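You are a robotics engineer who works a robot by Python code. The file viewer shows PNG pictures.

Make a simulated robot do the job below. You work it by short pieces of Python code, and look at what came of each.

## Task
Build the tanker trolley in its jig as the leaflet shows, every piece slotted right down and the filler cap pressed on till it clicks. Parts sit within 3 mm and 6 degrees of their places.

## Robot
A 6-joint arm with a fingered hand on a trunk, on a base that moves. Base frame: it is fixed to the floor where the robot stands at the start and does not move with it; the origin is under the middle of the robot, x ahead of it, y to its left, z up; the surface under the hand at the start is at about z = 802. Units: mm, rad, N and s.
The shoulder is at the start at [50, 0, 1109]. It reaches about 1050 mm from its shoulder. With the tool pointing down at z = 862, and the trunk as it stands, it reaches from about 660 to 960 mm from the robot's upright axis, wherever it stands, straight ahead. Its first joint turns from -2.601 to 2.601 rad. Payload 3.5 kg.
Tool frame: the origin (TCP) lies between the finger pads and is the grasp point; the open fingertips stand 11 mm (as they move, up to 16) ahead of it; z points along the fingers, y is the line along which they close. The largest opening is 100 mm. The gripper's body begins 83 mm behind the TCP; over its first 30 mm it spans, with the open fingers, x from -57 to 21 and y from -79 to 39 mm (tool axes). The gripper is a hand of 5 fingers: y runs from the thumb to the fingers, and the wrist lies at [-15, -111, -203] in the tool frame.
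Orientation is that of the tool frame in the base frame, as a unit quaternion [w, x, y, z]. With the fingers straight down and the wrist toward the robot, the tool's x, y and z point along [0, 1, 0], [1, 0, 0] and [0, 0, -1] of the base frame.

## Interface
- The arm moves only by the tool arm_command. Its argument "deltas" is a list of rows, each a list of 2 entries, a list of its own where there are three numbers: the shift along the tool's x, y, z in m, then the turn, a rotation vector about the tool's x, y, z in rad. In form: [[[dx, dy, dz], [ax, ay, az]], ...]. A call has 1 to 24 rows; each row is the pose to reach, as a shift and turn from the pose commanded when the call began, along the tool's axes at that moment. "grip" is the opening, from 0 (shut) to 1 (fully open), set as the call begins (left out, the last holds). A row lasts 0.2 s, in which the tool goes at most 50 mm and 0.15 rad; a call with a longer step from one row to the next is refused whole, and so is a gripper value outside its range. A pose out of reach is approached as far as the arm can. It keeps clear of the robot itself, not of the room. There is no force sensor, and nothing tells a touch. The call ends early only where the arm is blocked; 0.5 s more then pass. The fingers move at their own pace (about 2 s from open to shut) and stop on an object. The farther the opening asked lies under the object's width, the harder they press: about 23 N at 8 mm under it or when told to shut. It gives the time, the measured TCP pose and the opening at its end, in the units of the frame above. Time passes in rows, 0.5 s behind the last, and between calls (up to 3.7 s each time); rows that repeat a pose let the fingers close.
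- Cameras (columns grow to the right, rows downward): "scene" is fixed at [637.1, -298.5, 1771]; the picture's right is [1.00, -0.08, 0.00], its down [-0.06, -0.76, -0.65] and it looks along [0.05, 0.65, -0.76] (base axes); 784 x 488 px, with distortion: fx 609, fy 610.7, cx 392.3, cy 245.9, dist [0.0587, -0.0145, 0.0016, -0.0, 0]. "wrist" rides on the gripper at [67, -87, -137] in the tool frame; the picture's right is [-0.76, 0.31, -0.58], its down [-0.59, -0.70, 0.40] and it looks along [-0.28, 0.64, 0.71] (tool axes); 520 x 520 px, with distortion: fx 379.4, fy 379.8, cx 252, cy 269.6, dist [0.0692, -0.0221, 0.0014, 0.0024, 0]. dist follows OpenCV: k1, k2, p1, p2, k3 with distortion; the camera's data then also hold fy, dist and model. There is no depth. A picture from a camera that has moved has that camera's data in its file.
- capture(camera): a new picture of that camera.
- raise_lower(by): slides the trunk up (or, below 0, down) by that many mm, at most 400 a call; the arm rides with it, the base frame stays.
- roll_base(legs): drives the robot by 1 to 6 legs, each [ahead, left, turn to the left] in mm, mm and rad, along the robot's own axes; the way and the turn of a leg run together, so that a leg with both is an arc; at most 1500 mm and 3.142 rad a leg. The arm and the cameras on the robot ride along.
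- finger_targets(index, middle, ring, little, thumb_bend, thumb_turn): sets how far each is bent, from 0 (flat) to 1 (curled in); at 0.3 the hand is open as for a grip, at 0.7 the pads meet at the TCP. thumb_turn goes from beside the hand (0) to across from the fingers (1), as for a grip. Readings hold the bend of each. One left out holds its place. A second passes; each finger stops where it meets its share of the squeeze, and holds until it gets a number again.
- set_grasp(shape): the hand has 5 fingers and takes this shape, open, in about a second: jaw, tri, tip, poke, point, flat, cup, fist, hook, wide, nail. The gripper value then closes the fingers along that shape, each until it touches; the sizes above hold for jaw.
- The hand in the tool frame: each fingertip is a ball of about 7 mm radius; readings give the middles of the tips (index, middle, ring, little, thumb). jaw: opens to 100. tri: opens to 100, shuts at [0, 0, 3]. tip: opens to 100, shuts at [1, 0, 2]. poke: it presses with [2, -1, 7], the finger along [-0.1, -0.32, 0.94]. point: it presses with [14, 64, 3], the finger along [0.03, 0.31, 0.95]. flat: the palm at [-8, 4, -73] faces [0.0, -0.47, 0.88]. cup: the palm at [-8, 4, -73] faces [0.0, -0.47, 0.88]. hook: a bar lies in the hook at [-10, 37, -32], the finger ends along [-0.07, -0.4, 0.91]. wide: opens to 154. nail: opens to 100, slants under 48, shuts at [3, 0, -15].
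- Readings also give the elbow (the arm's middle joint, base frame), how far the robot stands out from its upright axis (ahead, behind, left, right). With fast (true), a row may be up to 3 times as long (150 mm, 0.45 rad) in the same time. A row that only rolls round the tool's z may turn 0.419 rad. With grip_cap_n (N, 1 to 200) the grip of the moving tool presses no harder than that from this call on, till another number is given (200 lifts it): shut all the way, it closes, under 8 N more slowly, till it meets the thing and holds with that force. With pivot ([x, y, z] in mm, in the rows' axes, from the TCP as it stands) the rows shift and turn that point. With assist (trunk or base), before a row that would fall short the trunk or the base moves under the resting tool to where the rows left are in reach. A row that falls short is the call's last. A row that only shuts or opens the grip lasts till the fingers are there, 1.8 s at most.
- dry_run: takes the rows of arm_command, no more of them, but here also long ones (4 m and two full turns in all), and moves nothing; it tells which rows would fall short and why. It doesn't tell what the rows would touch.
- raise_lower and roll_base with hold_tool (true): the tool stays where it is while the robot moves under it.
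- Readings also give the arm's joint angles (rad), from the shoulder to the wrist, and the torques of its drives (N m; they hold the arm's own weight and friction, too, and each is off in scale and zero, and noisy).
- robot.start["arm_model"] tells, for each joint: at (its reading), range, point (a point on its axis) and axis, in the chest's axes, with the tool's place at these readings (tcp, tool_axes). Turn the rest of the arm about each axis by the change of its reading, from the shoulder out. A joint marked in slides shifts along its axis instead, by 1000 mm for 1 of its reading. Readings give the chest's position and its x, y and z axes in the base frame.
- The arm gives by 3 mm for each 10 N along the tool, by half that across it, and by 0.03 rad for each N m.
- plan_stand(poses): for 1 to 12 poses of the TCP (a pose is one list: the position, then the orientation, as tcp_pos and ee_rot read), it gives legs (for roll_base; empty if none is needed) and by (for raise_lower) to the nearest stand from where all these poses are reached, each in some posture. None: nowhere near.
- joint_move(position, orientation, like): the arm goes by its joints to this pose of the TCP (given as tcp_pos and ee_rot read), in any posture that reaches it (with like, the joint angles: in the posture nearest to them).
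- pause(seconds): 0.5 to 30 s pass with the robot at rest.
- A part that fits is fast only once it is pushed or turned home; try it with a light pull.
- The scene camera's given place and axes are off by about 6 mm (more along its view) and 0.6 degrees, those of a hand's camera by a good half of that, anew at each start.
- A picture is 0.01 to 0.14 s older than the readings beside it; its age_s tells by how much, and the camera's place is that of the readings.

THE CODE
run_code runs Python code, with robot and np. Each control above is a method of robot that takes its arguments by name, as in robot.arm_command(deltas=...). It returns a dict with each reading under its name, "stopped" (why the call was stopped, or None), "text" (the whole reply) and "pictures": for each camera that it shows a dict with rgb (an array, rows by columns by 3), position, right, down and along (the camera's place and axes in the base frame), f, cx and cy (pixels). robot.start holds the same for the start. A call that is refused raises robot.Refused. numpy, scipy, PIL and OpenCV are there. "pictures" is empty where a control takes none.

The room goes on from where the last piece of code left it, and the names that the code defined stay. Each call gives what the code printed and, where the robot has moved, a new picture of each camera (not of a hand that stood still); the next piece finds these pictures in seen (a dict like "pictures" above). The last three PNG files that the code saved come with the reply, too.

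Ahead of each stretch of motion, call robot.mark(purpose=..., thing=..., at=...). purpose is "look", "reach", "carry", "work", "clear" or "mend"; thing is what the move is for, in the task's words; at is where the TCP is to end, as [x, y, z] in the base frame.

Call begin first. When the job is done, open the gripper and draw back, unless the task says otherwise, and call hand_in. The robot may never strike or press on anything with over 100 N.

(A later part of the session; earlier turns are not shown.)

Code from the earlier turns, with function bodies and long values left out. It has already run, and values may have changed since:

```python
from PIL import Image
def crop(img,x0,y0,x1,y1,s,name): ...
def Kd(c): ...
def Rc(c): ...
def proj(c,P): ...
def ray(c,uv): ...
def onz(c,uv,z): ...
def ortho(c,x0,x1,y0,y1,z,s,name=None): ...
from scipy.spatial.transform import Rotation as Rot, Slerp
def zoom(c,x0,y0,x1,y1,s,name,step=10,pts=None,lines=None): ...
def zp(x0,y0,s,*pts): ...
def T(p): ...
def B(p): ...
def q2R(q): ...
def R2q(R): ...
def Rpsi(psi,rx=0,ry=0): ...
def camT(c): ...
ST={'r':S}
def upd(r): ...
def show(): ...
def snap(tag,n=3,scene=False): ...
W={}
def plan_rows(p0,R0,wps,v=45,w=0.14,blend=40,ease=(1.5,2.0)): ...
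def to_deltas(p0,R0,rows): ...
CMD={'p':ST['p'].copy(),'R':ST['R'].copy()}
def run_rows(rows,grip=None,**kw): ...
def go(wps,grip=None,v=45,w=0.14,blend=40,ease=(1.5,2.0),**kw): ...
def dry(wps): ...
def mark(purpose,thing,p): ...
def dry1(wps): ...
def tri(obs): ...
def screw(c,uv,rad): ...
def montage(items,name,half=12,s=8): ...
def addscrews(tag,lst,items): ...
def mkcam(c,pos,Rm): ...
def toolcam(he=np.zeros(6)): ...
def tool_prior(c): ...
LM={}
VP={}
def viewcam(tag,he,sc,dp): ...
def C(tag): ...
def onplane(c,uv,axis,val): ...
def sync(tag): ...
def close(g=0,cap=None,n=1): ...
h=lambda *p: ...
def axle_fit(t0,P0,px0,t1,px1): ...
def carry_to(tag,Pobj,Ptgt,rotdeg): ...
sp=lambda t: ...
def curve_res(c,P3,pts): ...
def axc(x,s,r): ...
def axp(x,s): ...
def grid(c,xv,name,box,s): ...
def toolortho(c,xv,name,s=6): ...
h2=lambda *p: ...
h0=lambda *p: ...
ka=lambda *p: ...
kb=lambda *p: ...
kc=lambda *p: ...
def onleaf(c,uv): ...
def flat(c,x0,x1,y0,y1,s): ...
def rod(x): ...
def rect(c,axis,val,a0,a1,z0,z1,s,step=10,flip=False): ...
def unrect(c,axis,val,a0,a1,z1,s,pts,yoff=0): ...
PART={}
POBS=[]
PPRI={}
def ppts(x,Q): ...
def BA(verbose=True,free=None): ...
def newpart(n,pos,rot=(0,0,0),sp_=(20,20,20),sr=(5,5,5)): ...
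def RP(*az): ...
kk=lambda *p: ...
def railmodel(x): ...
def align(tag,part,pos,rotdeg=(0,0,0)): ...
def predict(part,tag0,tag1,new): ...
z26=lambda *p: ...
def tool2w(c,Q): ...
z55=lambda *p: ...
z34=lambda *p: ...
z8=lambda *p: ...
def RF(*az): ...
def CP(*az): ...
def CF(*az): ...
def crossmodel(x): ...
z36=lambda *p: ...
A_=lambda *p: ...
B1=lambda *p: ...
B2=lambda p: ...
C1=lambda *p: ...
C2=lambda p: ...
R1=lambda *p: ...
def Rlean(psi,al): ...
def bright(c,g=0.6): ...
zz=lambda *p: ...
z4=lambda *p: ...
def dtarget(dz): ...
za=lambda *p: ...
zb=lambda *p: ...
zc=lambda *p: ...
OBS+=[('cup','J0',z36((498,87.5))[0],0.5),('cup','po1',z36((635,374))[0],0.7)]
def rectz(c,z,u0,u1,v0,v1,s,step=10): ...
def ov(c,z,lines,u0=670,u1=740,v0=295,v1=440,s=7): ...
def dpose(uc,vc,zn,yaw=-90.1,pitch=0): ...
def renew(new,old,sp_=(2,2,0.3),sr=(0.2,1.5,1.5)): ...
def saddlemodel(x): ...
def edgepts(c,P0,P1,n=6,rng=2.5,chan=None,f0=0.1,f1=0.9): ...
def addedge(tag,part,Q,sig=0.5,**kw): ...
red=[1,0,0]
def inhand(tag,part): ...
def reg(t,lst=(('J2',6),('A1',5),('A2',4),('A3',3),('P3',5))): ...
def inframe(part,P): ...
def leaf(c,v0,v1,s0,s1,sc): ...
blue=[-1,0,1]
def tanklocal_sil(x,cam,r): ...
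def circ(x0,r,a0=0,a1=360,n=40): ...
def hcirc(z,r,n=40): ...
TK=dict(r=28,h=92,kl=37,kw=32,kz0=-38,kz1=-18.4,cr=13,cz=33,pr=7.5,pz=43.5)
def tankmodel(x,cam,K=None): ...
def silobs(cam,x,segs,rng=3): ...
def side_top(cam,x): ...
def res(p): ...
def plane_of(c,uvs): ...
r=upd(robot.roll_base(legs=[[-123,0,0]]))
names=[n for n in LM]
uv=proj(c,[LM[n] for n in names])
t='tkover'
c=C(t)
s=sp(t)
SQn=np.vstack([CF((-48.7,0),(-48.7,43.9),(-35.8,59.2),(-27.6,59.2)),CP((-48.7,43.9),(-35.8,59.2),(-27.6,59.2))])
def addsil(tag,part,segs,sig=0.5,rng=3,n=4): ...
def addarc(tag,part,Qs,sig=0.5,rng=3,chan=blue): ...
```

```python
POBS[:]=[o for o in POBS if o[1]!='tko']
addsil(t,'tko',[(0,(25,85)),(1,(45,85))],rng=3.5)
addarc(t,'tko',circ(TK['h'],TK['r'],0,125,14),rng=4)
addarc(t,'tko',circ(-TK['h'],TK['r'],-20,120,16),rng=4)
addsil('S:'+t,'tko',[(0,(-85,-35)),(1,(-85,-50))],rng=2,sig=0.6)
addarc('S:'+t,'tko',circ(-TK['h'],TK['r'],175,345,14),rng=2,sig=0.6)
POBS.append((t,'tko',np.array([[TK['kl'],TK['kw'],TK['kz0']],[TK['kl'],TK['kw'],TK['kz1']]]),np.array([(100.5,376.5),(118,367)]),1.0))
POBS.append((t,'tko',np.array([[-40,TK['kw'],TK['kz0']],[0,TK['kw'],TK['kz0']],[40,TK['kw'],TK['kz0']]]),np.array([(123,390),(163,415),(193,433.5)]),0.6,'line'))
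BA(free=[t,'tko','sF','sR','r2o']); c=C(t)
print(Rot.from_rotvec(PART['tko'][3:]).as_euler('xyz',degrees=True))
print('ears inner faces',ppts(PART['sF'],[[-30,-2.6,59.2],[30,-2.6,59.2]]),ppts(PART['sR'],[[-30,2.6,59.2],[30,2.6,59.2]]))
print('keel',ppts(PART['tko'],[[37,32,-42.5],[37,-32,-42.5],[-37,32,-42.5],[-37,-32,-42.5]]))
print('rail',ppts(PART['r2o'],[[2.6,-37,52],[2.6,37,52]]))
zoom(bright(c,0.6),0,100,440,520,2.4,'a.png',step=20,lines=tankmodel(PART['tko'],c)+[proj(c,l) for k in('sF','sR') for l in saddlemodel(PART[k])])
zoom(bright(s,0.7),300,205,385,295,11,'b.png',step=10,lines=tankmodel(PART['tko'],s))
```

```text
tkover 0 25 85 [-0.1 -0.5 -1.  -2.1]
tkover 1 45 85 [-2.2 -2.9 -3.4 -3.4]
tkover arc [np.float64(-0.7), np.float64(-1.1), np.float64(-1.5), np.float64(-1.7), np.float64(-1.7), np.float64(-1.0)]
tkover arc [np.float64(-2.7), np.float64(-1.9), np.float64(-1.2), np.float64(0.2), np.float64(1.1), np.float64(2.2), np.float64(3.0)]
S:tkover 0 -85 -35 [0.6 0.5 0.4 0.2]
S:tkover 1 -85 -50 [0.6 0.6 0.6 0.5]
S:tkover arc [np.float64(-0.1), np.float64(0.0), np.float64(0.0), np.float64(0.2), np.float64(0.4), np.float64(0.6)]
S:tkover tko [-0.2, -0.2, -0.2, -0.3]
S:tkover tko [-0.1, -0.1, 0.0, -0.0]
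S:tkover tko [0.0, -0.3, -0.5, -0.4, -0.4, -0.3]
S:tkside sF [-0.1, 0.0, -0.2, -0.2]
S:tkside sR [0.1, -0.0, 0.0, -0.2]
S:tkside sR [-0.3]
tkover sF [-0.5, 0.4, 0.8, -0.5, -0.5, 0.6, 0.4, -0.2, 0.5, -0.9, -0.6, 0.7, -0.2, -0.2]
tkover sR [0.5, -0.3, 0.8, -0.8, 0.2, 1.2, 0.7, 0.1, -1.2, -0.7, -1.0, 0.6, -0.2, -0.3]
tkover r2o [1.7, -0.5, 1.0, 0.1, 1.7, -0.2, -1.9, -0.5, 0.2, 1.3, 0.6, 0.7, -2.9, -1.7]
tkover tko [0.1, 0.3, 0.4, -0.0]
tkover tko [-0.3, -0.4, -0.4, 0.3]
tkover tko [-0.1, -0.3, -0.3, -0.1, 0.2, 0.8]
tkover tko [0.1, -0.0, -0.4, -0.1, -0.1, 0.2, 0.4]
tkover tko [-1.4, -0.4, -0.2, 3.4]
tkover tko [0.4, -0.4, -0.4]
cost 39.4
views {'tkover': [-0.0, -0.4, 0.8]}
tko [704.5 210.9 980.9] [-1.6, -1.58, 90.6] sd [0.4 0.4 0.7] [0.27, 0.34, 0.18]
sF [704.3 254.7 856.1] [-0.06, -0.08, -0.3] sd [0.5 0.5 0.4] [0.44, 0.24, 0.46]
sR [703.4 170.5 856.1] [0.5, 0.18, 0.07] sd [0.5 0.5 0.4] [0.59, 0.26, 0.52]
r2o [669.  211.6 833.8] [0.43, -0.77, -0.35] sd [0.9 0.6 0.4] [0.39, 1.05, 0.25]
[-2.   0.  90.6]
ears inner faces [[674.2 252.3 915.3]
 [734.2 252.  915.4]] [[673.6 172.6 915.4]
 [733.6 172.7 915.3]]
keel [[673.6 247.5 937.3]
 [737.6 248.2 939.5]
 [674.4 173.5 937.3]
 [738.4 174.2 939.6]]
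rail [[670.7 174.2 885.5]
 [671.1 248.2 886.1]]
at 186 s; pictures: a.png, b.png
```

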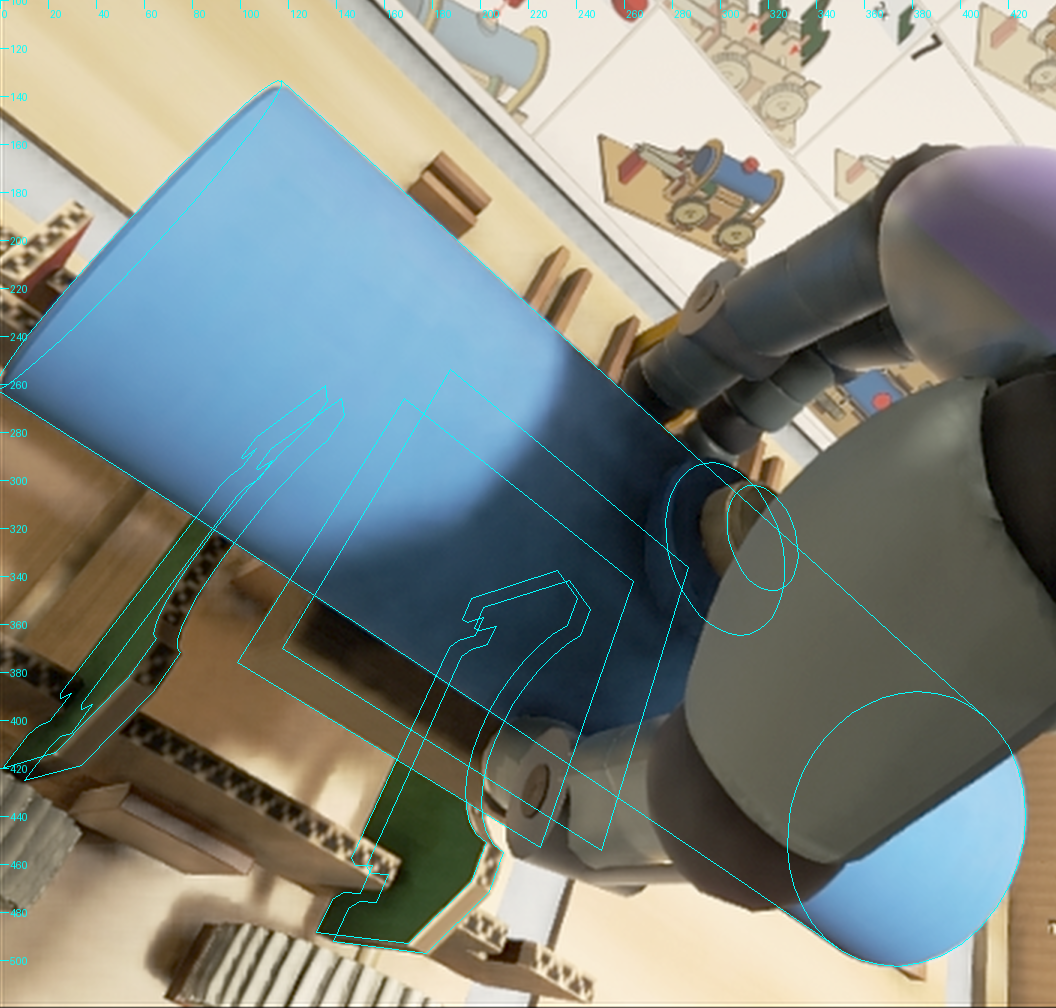

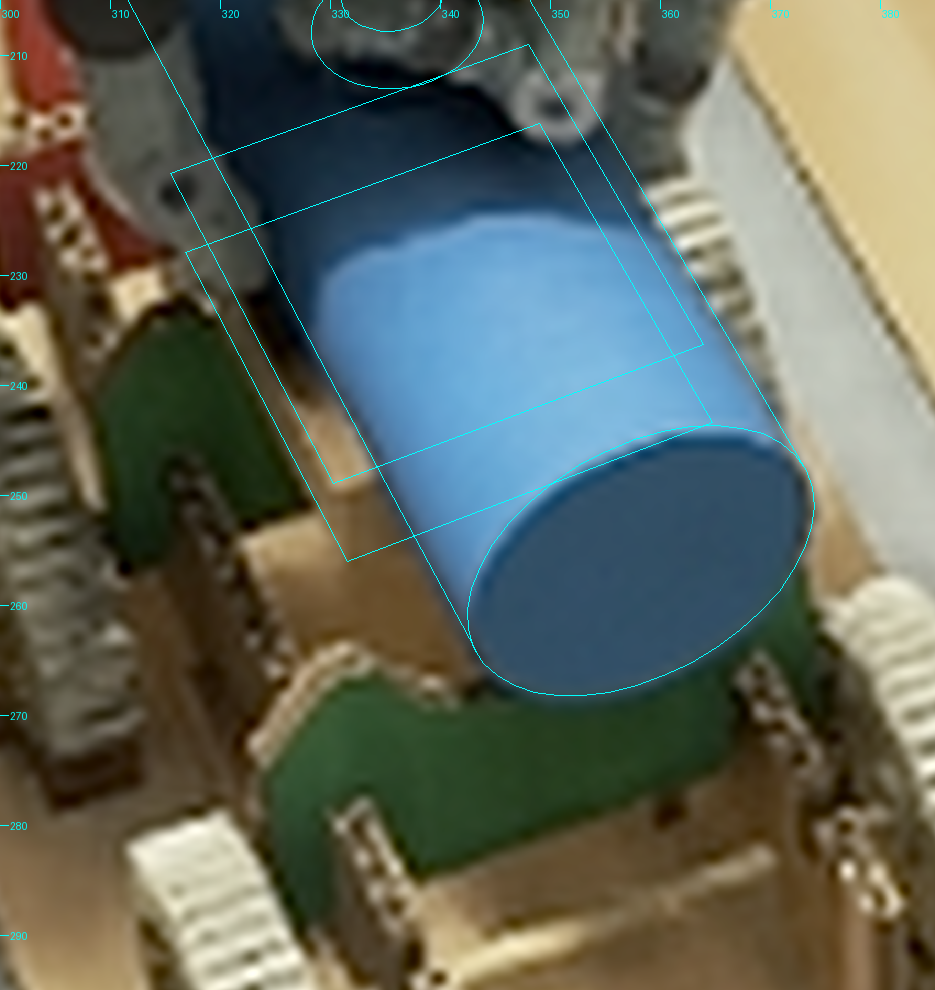

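```python
sync('tkover')
show()
import inspect
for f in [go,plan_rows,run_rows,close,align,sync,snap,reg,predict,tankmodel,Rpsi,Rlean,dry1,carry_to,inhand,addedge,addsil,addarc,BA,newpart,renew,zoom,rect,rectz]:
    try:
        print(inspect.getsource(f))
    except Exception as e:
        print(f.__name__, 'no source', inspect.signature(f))
```

```text
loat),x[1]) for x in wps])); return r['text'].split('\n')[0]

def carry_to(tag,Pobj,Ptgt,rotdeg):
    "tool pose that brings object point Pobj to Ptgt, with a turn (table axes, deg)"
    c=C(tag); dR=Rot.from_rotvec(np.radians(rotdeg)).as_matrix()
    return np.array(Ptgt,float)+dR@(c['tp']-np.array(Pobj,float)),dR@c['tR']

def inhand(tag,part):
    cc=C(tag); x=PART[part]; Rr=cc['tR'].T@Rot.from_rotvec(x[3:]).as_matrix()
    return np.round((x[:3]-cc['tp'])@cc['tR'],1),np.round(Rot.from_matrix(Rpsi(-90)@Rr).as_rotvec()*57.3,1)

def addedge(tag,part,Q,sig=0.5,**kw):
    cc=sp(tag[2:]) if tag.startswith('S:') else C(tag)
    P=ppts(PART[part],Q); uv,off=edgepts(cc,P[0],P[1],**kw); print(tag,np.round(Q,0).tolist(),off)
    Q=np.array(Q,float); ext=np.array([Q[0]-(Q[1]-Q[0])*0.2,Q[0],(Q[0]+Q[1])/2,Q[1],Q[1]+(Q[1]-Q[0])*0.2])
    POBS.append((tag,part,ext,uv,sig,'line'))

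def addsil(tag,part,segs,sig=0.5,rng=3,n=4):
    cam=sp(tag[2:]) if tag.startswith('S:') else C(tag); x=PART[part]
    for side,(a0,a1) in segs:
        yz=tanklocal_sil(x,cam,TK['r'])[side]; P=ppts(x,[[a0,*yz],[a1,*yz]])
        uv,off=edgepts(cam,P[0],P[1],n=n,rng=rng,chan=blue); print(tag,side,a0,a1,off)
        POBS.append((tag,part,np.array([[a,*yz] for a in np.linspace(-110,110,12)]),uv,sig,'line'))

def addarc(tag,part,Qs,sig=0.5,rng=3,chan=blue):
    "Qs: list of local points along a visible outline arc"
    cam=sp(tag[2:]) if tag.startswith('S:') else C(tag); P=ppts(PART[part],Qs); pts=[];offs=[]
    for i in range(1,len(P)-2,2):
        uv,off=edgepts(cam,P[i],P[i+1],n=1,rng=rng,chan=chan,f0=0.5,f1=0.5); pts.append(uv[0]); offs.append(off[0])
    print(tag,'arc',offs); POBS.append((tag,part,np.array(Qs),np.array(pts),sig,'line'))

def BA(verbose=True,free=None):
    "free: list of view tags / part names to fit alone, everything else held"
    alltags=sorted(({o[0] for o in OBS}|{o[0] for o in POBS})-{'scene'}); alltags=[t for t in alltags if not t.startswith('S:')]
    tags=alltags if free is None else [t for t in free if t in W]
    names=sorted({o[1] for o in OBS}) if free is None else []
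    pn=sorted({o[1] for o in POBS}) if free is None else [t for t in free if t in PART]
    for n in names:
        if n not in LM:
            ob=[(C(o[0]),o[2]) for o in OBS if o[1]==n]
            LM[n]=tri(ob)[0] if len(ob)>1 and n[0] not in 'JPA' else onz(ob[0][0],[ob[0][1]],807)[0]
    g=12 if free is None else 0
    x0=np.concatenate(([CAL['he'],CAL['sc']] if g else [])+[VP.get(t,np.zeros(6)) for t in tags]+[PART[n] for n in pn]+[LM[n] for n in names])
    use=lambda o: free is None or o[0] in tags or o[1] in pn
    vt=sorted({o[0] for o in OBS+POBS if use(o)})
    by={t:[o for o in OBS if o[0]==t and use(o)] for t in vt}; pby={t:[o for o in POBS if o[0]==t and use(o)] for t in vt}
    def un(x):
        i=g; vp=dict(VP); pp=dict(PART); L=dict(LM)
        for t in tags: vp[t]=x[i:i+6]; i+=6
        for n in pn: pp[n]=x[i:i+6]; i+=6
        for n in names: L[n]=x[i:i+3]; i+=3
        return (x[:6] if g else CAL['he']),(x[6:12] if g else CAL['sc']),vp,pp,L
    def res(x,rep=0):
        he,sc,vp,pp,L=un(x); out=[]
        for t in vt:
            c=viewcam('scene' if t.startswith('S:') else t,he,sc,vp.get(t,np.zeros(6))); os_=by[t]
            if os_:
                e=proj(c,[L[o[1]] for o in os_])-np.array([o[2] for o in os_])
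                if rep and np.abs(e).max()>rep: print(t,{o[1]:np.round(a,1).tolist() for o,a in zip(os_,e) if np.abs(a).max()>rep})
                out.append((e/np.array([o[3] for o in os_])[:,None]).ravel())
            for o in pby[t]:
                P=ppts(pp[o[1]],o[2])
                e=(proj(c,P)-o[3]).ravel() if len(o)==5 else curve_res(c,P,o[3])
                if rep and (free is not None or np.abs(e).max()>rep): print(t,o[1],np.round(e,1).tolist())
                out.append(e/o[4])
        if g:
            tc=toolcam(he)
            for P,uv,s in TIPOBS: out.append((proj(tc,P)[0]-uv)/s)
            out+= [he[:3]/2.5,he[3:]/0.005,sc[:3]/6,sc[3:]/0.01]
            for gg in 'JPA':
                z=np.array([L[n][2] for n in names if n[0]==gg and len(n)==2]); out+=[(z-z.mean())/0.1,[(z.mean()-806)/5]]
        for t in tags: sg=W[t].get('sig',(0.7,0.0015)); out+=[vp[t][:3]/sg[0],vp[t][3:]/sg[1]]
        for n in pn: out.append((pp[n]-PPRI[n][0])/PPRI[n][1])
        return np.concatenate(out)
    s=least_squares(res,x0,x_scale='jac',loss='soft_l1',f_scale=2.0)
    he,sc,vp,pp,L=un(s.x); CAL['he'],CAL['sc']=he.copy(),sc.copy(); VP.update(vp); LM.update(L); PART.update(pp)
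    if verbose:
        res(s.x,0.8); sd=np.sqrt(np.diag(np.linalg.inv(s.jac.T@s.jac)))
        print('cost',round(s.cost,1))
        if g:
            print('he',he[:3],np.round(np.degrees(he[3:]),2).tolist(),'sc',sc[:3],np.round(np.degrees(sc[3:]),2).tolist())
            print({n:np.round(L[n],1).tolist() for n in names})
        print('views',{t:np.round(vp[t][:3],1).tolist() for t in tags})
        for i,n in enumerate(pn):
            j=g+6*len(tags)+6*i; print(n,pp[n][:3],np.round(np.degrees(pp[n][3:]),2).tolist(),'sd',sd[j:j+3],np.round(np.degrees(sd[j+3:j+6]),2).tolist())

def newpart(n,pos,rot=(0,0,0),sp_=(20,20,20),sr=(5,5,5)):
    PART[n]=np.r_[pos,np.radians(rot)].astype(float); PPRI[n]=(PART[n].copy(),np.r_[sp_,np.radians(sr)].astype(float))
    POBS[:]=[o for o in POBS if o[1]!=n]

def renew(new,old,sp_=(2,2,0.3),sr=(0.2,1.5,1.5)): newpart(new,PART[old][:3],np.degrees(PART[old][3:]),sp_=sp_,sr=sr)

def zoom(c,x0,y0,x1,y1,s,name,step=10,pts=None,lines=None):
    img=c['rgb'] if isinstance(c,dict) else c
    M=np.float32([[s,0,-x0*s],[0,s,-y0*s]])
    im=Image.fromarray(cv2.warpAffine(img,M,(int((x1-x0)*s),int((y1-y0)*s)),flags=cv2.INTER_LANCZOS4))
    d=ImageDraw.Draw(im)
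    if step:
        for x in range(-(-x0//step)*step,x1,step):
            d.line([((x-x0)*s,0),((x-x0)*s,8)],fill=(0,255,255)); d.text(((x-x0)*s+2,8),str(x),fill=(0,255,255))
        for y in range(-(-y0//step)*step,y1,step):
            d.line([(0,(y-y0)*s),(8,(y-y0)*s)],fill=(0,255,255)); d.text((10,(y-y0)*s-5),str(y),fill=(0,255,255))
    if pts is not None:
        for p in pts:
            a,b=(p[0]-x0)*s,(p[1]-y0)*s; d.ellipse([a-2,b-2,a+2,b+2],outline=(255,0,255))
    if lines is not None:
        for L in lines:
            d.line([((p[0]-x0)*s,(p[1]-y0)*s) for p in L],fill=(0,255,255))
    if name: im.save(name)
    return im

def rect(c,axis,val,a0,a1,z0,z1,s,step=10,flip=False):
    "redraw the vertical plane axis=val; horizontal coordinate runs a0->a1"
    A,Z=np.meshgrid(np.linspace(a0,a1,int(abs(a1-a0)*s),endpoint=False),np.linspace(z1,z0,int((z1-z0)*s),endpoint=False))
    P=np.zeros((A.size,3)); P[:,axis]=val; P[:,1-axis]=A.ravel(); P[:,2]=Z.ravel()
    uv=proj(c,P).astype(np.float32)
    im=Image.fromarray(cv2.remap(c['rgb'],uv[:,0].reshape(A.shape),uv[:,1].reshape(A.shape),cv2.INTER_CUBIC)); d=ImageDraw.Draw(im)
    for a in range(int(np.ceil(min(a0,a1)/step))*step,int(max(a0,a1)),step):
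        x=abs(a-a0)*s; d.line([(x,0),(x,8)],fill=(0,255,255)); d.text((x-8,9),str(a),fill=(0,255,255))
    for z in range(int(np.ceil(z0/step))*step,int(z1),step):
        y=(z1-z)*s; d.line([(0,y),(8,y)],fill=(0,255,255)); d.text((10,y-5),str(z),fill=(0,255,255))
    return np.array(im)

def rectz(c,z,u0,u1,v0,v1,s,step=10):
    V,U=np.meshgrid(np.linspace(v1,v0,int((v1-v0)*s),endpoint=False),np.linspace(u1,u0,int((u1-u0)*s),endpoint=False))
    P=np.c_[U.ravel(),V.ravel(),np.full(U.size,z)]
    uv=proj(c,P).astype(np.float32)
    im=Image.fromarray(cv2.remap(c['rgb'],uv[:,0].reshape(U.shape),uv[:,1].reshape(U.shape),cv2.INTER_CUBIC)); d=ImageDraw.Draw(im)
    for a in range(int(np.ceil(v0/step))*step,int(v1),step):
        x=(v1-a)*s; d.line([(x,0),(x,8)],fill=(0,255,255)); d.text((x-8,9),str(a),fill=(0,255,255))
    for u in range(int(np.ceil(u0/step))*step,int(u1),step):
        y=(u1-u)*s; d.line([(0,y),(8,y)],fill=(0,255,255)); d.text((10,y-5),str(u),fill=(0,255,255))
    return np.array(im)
at 186 s; pictures: none, as the robot has not moved
```

```python
show()
```

```text
tcp [707.5 210.4 981.1] psi -0.31 zaxis [-0.003, -0.1142, -0.9935] grip 50.9 tri stopped None t 186.4
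  q [-0.298, 1.609, 0.0, 0.026, -0.318, -1.03, 0.349] tq [1.24, 9.81, 1.03, 0.32, -0.41, 0.63, -0.22] base [35.2, 88.9, 0.341] chest [36.1, 88.2, 1166.3]
  tips [[8.7, 31.5, 3.0], [-9.7, 31.3, 3.3], [-23.3, -19.4, -54.8], [-31.6, -16.6, -62.7], [-0.6, -35.6, 3.3]] bend [0.51, 0.5, 1.0, 1.0, 0.49, 1.0]
at 186 s; pictures: none, as the robot has not moved
```

```python
print(TK)
c=C('tkover'); s=sp('tkover')
print(c['tp'],CMD)
Image.fromarray(c['rgb']).resize((1040,1040),Image.LANCZOS).save('w.png')
Image.fromarray(s['rgb']).resize((1568,976),Image.LANCZOS).save('s.png')
```

```text
{'r': 28.6, 'h': 91.8, 'kl': 37, 'kw': 32, 'kz0': -42.5, 'kz1': -23, 'cr': 13.5, 'cz': 32, 'pr': 8, 'pz': 39.2}
[707.3 209.9 982.3] {'p': array([707.3, 209.9, 982.3]), 'R': array([[ 0. ,  1. , -0. ],
       [ 1. , -0. , -0.1],
       [-0.1,  0. , -1. ]])}
at 186 s; pictures: w.png, s.png
```

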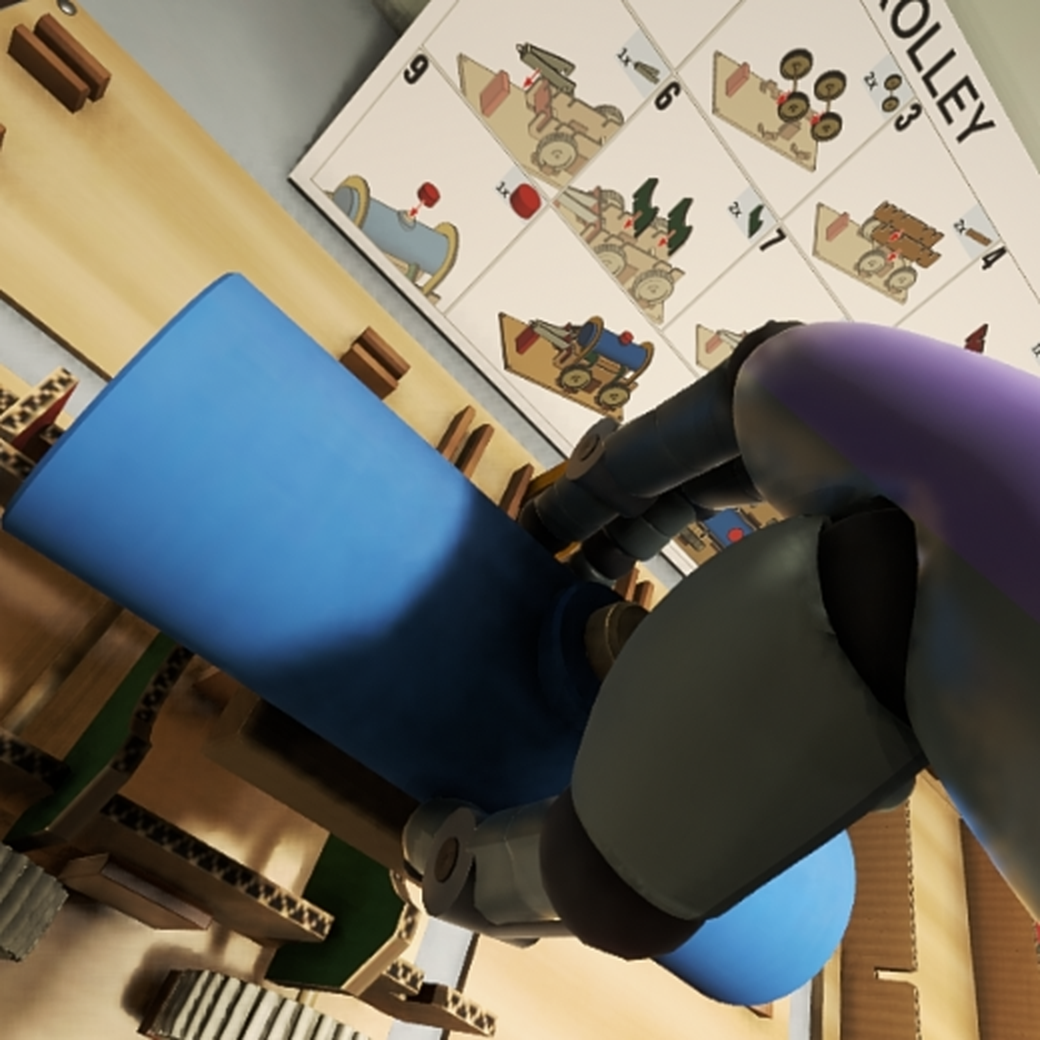

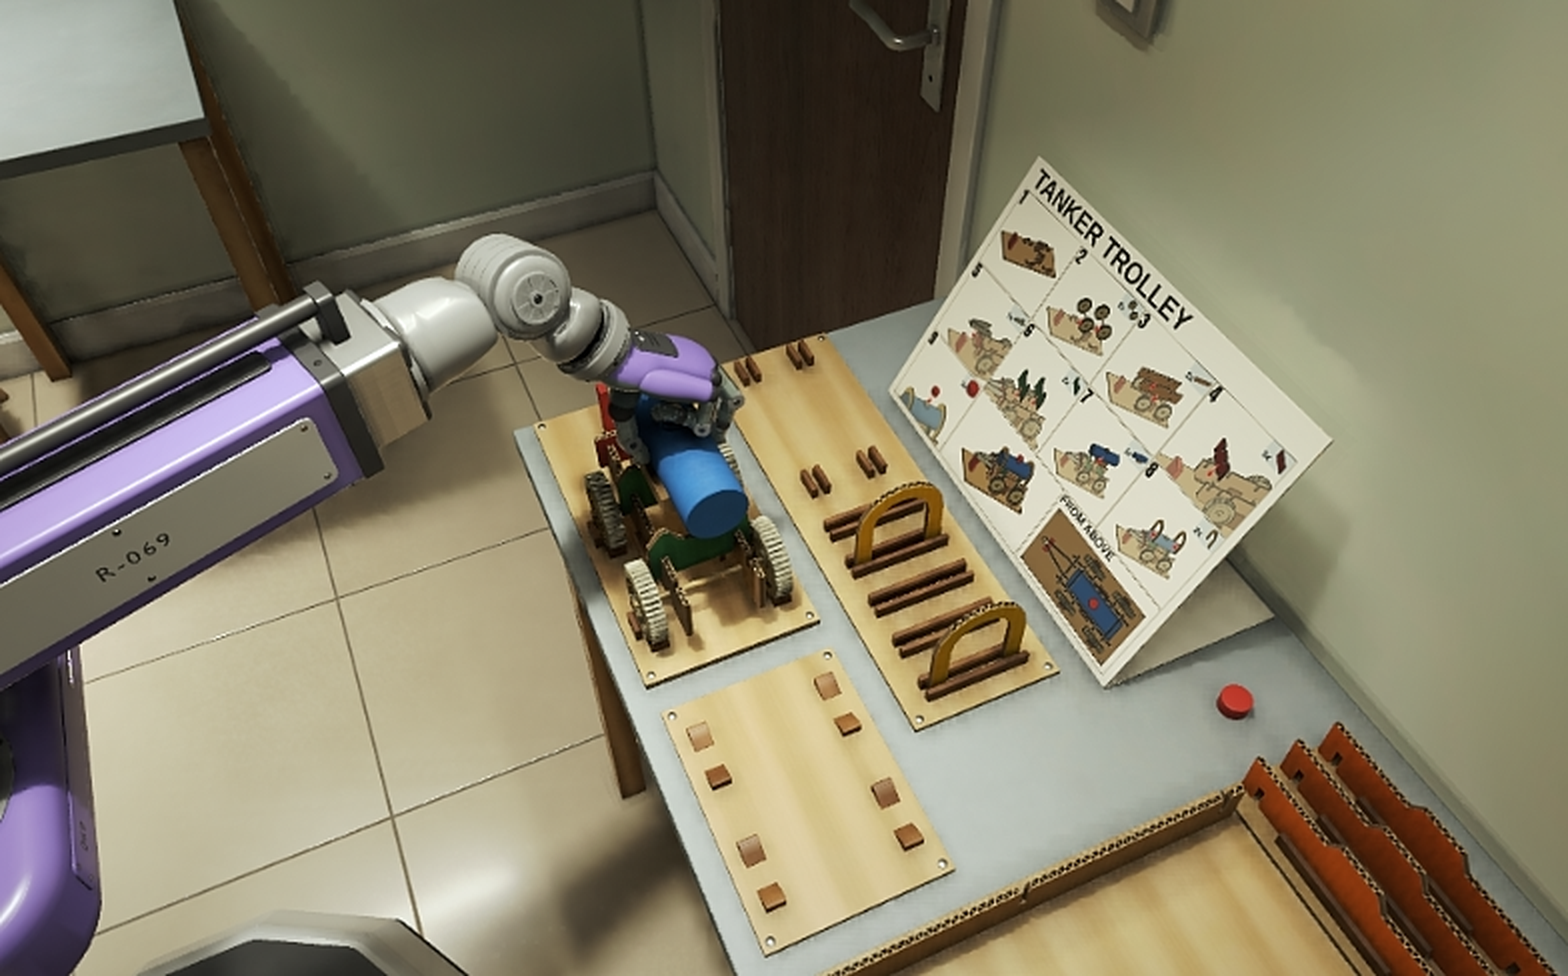

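```python
c=C('tkover'); s=sp('tkover')
zoom(bright(c,0.6) if False else c,0,120,440,520,2.6,'w.png',step=20,lines=tankmodel(PART['tko'],c))
zoom(s,280,180,420,330,7,'s.png',step=10,lines=tankmodel(PART['tko'],s))
p,R=align('tkover','tko',[704.2,212.4,962],(0,0,89.8))
print(p,np.degrees(Rot.from_matrix(R@c['tR'].T).as_rotvec()))
print(PART['tko'][:3],Rot.from_rotvec(PART['tko'][3:]).as_euler('xyz',degrees=True))
print(dry1([(p,R),(p-[0,0,41],R)]))
```

```text
[707.  211.4 963.3] [ 0.   2.  -0.8]
[704.5 210.9 980.9] [-2.   0.  90.6]
every row is in reach
at 186 s; pictures: scene, wrist, w.png, s.png
```

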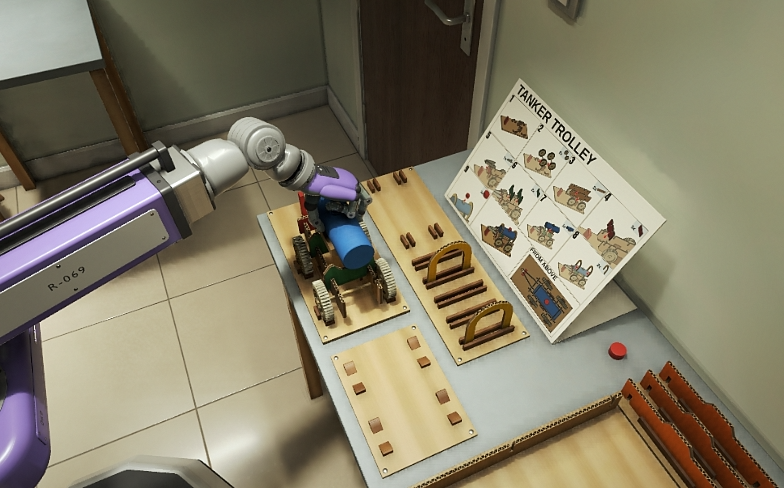

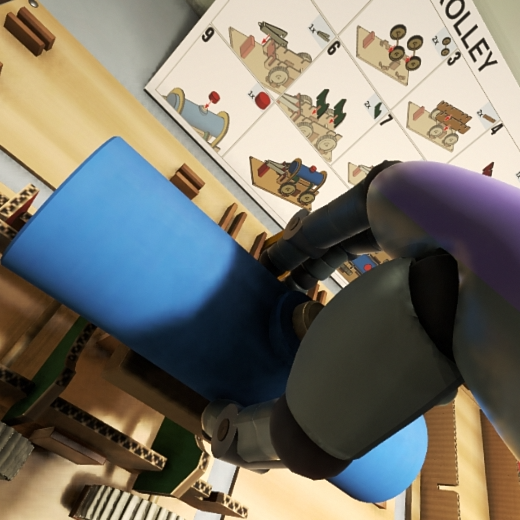

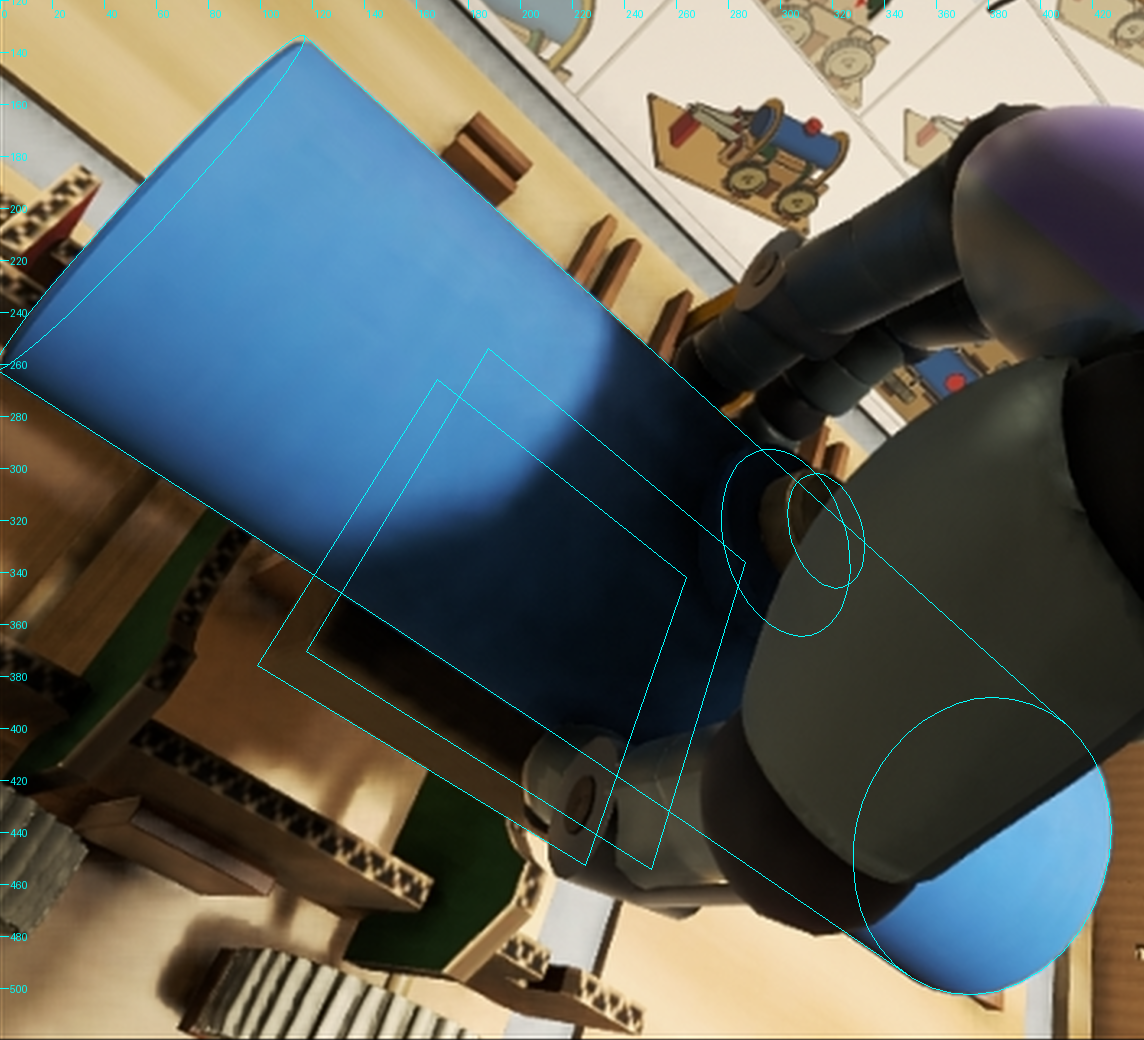

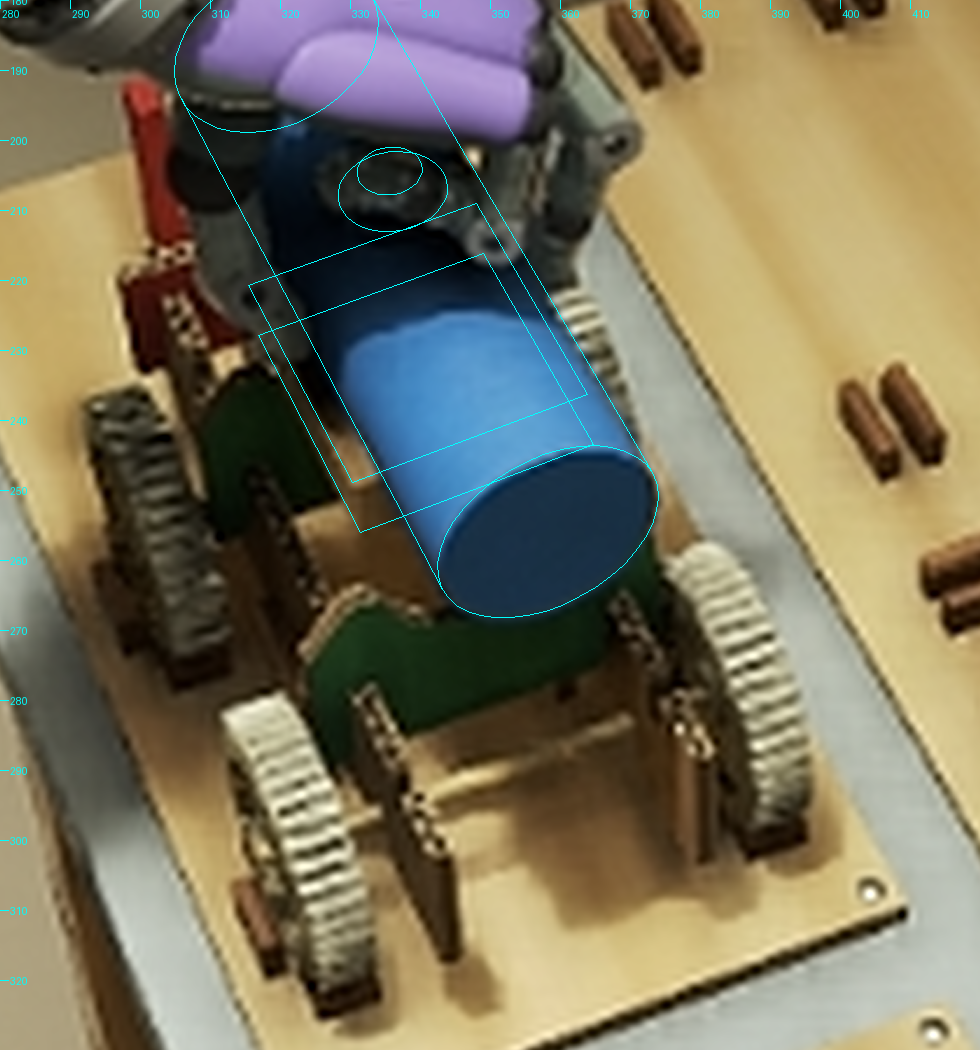

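```python
p,R=align('tkover','tko',[704.2,212.4,964],(0,0,89.8))
p2=p-[0,0,31]
mark('carry','tank',p-[0,0,42])
r=go([(p,R,8),(p2,R,6)],blend=20)
show()
snap('tklow',3,True); W['tklow']['sig']=(1.2,0.002)
c=reg('tklow'); s=sp('tklow')
print(c['tp'],ST['p']-c['tp'])
predict('tko','tkover','tklow','tkl'); print(PART['tkl'][:3])
zoom(c,0,120,440,520,2.6,'w.png',step=20,lines=tankmodel(PART['tkl'],c))
zoom(s,280,190,420,330,7,'s.png',step=10,lines=tankmodel(PART['tkl'],s))
```

```text
err p [ 0.4  1.5 -1.7] rot(deg, table axes) [0.04, 0.3, 0.38]
tcp [707.5 212.9 932.6] psi -0.85 zaxis [-0.0411, -0.1159, -0.9924] grip 50.9 tri stopped None t 188.7
  q [-0.3, 1.522, 0.0, 0.035, -0.323, -0.984, 0.382] tq [1.02, 9.69, 1.09, -1.08, -0.49, 0.67, -0.2] base [35.4, 89.0, 0.341] chest [36.5, 88.4, 1166.3]
  tips [[8.7, 31.5, 3.0], [-9.7, 31.3, 3.3], [-23.3, -19.4, -54.8], [-31.6, -16.6, -62.7], [0.0, -36.9, 2.8]] bend [0.5, 0.5, 1.0, 1.0, 0.49, 1.0]
screws ['J2', 'A2']
cost 6.4
views {'tklow': [-0.3, -3.0, -1.2]}
[707.  209.8 931.8] [0.4 3.2 0.8]
[704.2 210.7 930.5]
at 189 s; pictures: scene, wrist, w.png, s.png
```

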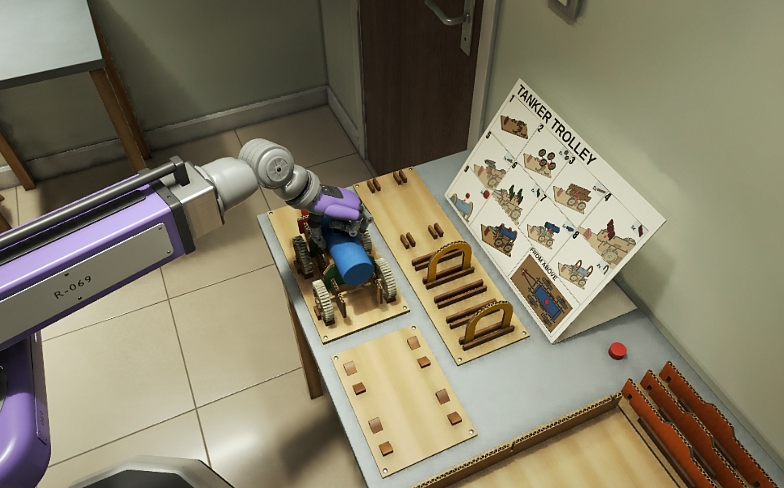

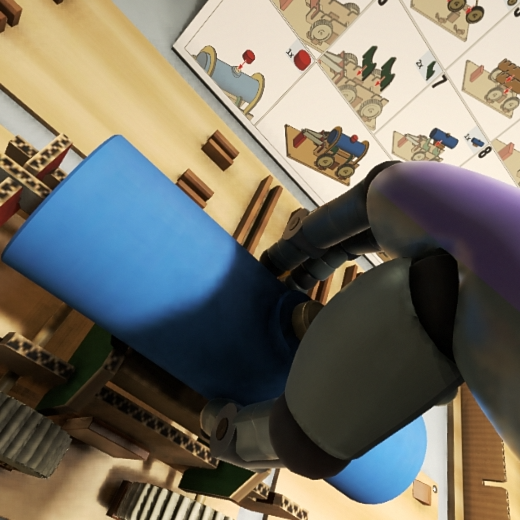

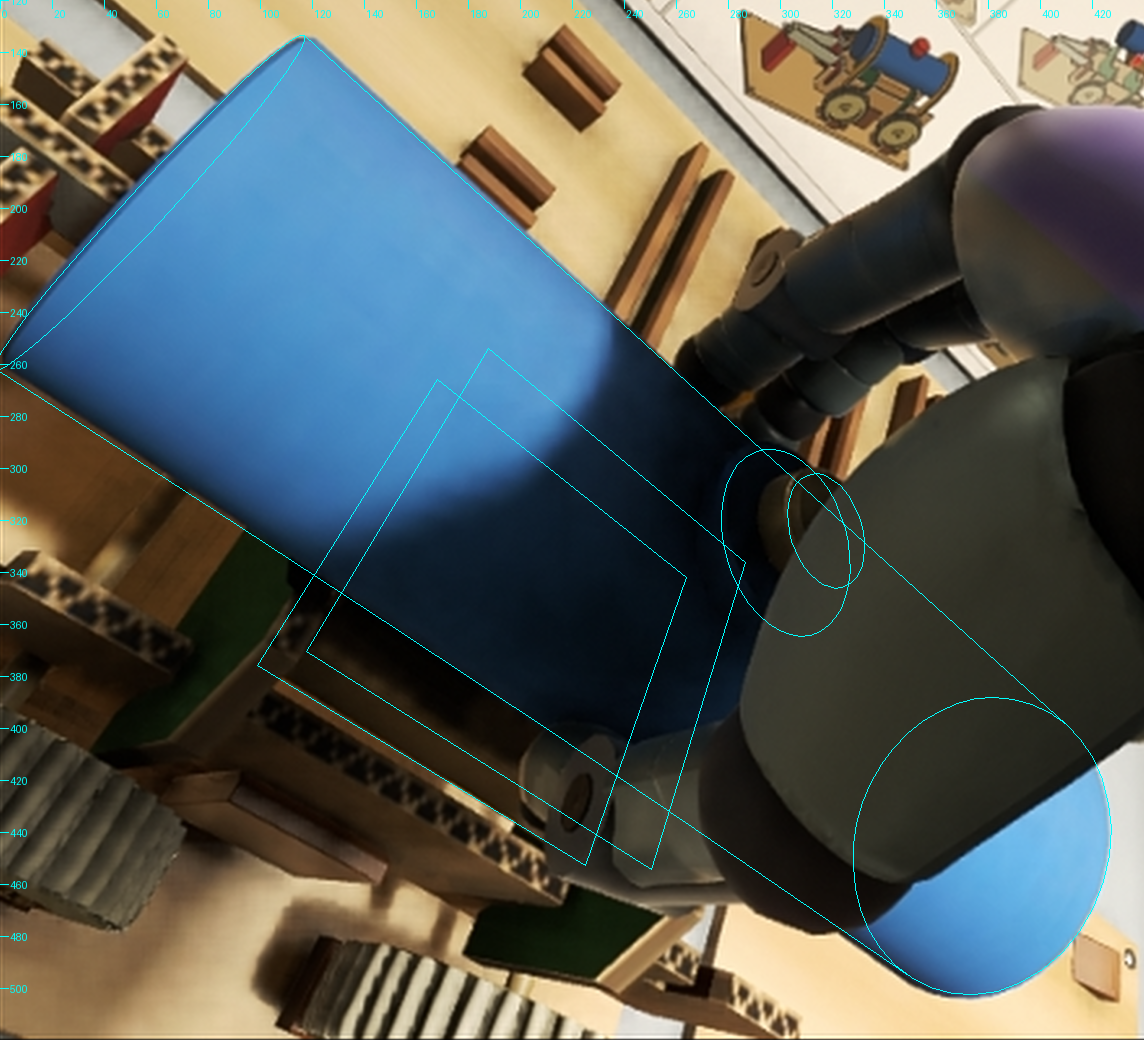

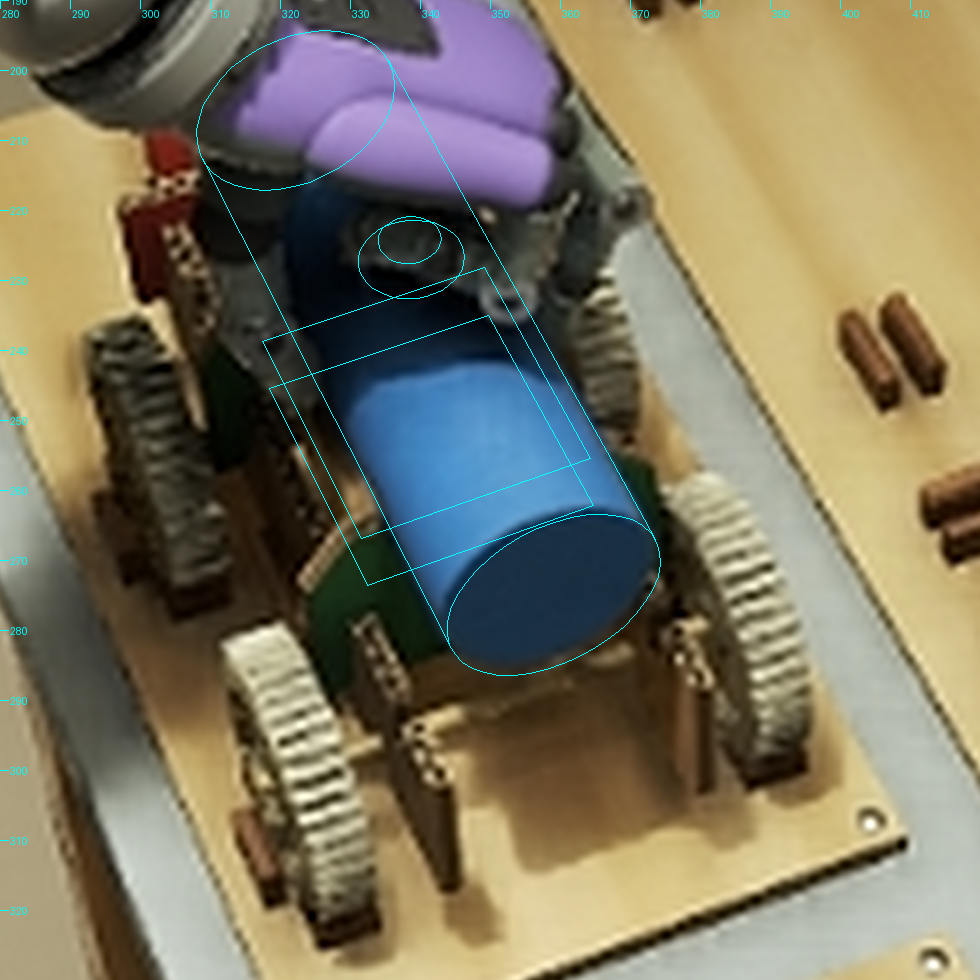

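```python
print([(o[1],o[2],proj(C('tklow'),[LM[o[1]]])[0]) for o in OBS if o[0]=='tklow'])
print(VP['tkover'],VP['tklow'])
c=C('tklow')
zoom(bright(c,0.55),60,320,260,500,5.5,'w.png',step=10)
zoom(bright(sp('tklow'),0.7),305,230,385,300,12,'s.png',step=10)
for n in LM:
    q=proj(c,[LM[n]])[0]
    if 0<q[0]<520 and 0<q[1]<520: print(n,LM[n],q)
```

```text
[('J2', array([277.8, 355.7]), array([278.6, 356.2])), ('A2', array([436.4, 489.1]), array([435.6, 488.9]))]
[-0.  -0.4  0.8 -0.  -0.  -0. ] [-0.3 -3.  -1.2  0.   0.   0. ]
A2 [ 779.5 -163.9  806.6] [435.6 488.9]
J2 [783.9 100.7 809.8] [278.6 356.2]
P2 [960.2 -39.6 806.9] [387.2 297.1]
P3 [826.3 -39.4 806.9] [374.3 392.2]
g1 [659.2 195.4 809.3] [112.5 455.4]
c1 [633.9 243.3 809.2] [  4.5 467.5]
c2 [651.9 243.2 809.5] [ 30.1 431.3]
g2 [677.9 195.6 809.6] [129.4 423.9]
g3 [731.  195.1 809.3] [169.1 350.4]
A1 [780.7  55.  806.6] [308.2 386.1]
h1 [849.2 232.8 807.2] [196.1 211.2]
h2 [849.7 262.4 807. ] [169.7 187.2]
h3 [842.8 172.2 806.3] [241.9 260.2]
g4 [731.7 231.  809.1] [128.4 321.5]
k1 [842.1 121.8 807.6] [279.1 292.7]
k2 [842.   72.  806.8] [311.4 322. ]
k3 [841.7  21.9 808.1] [342.8 349. ]
at 189 s; pictures: w.png, s.png
```

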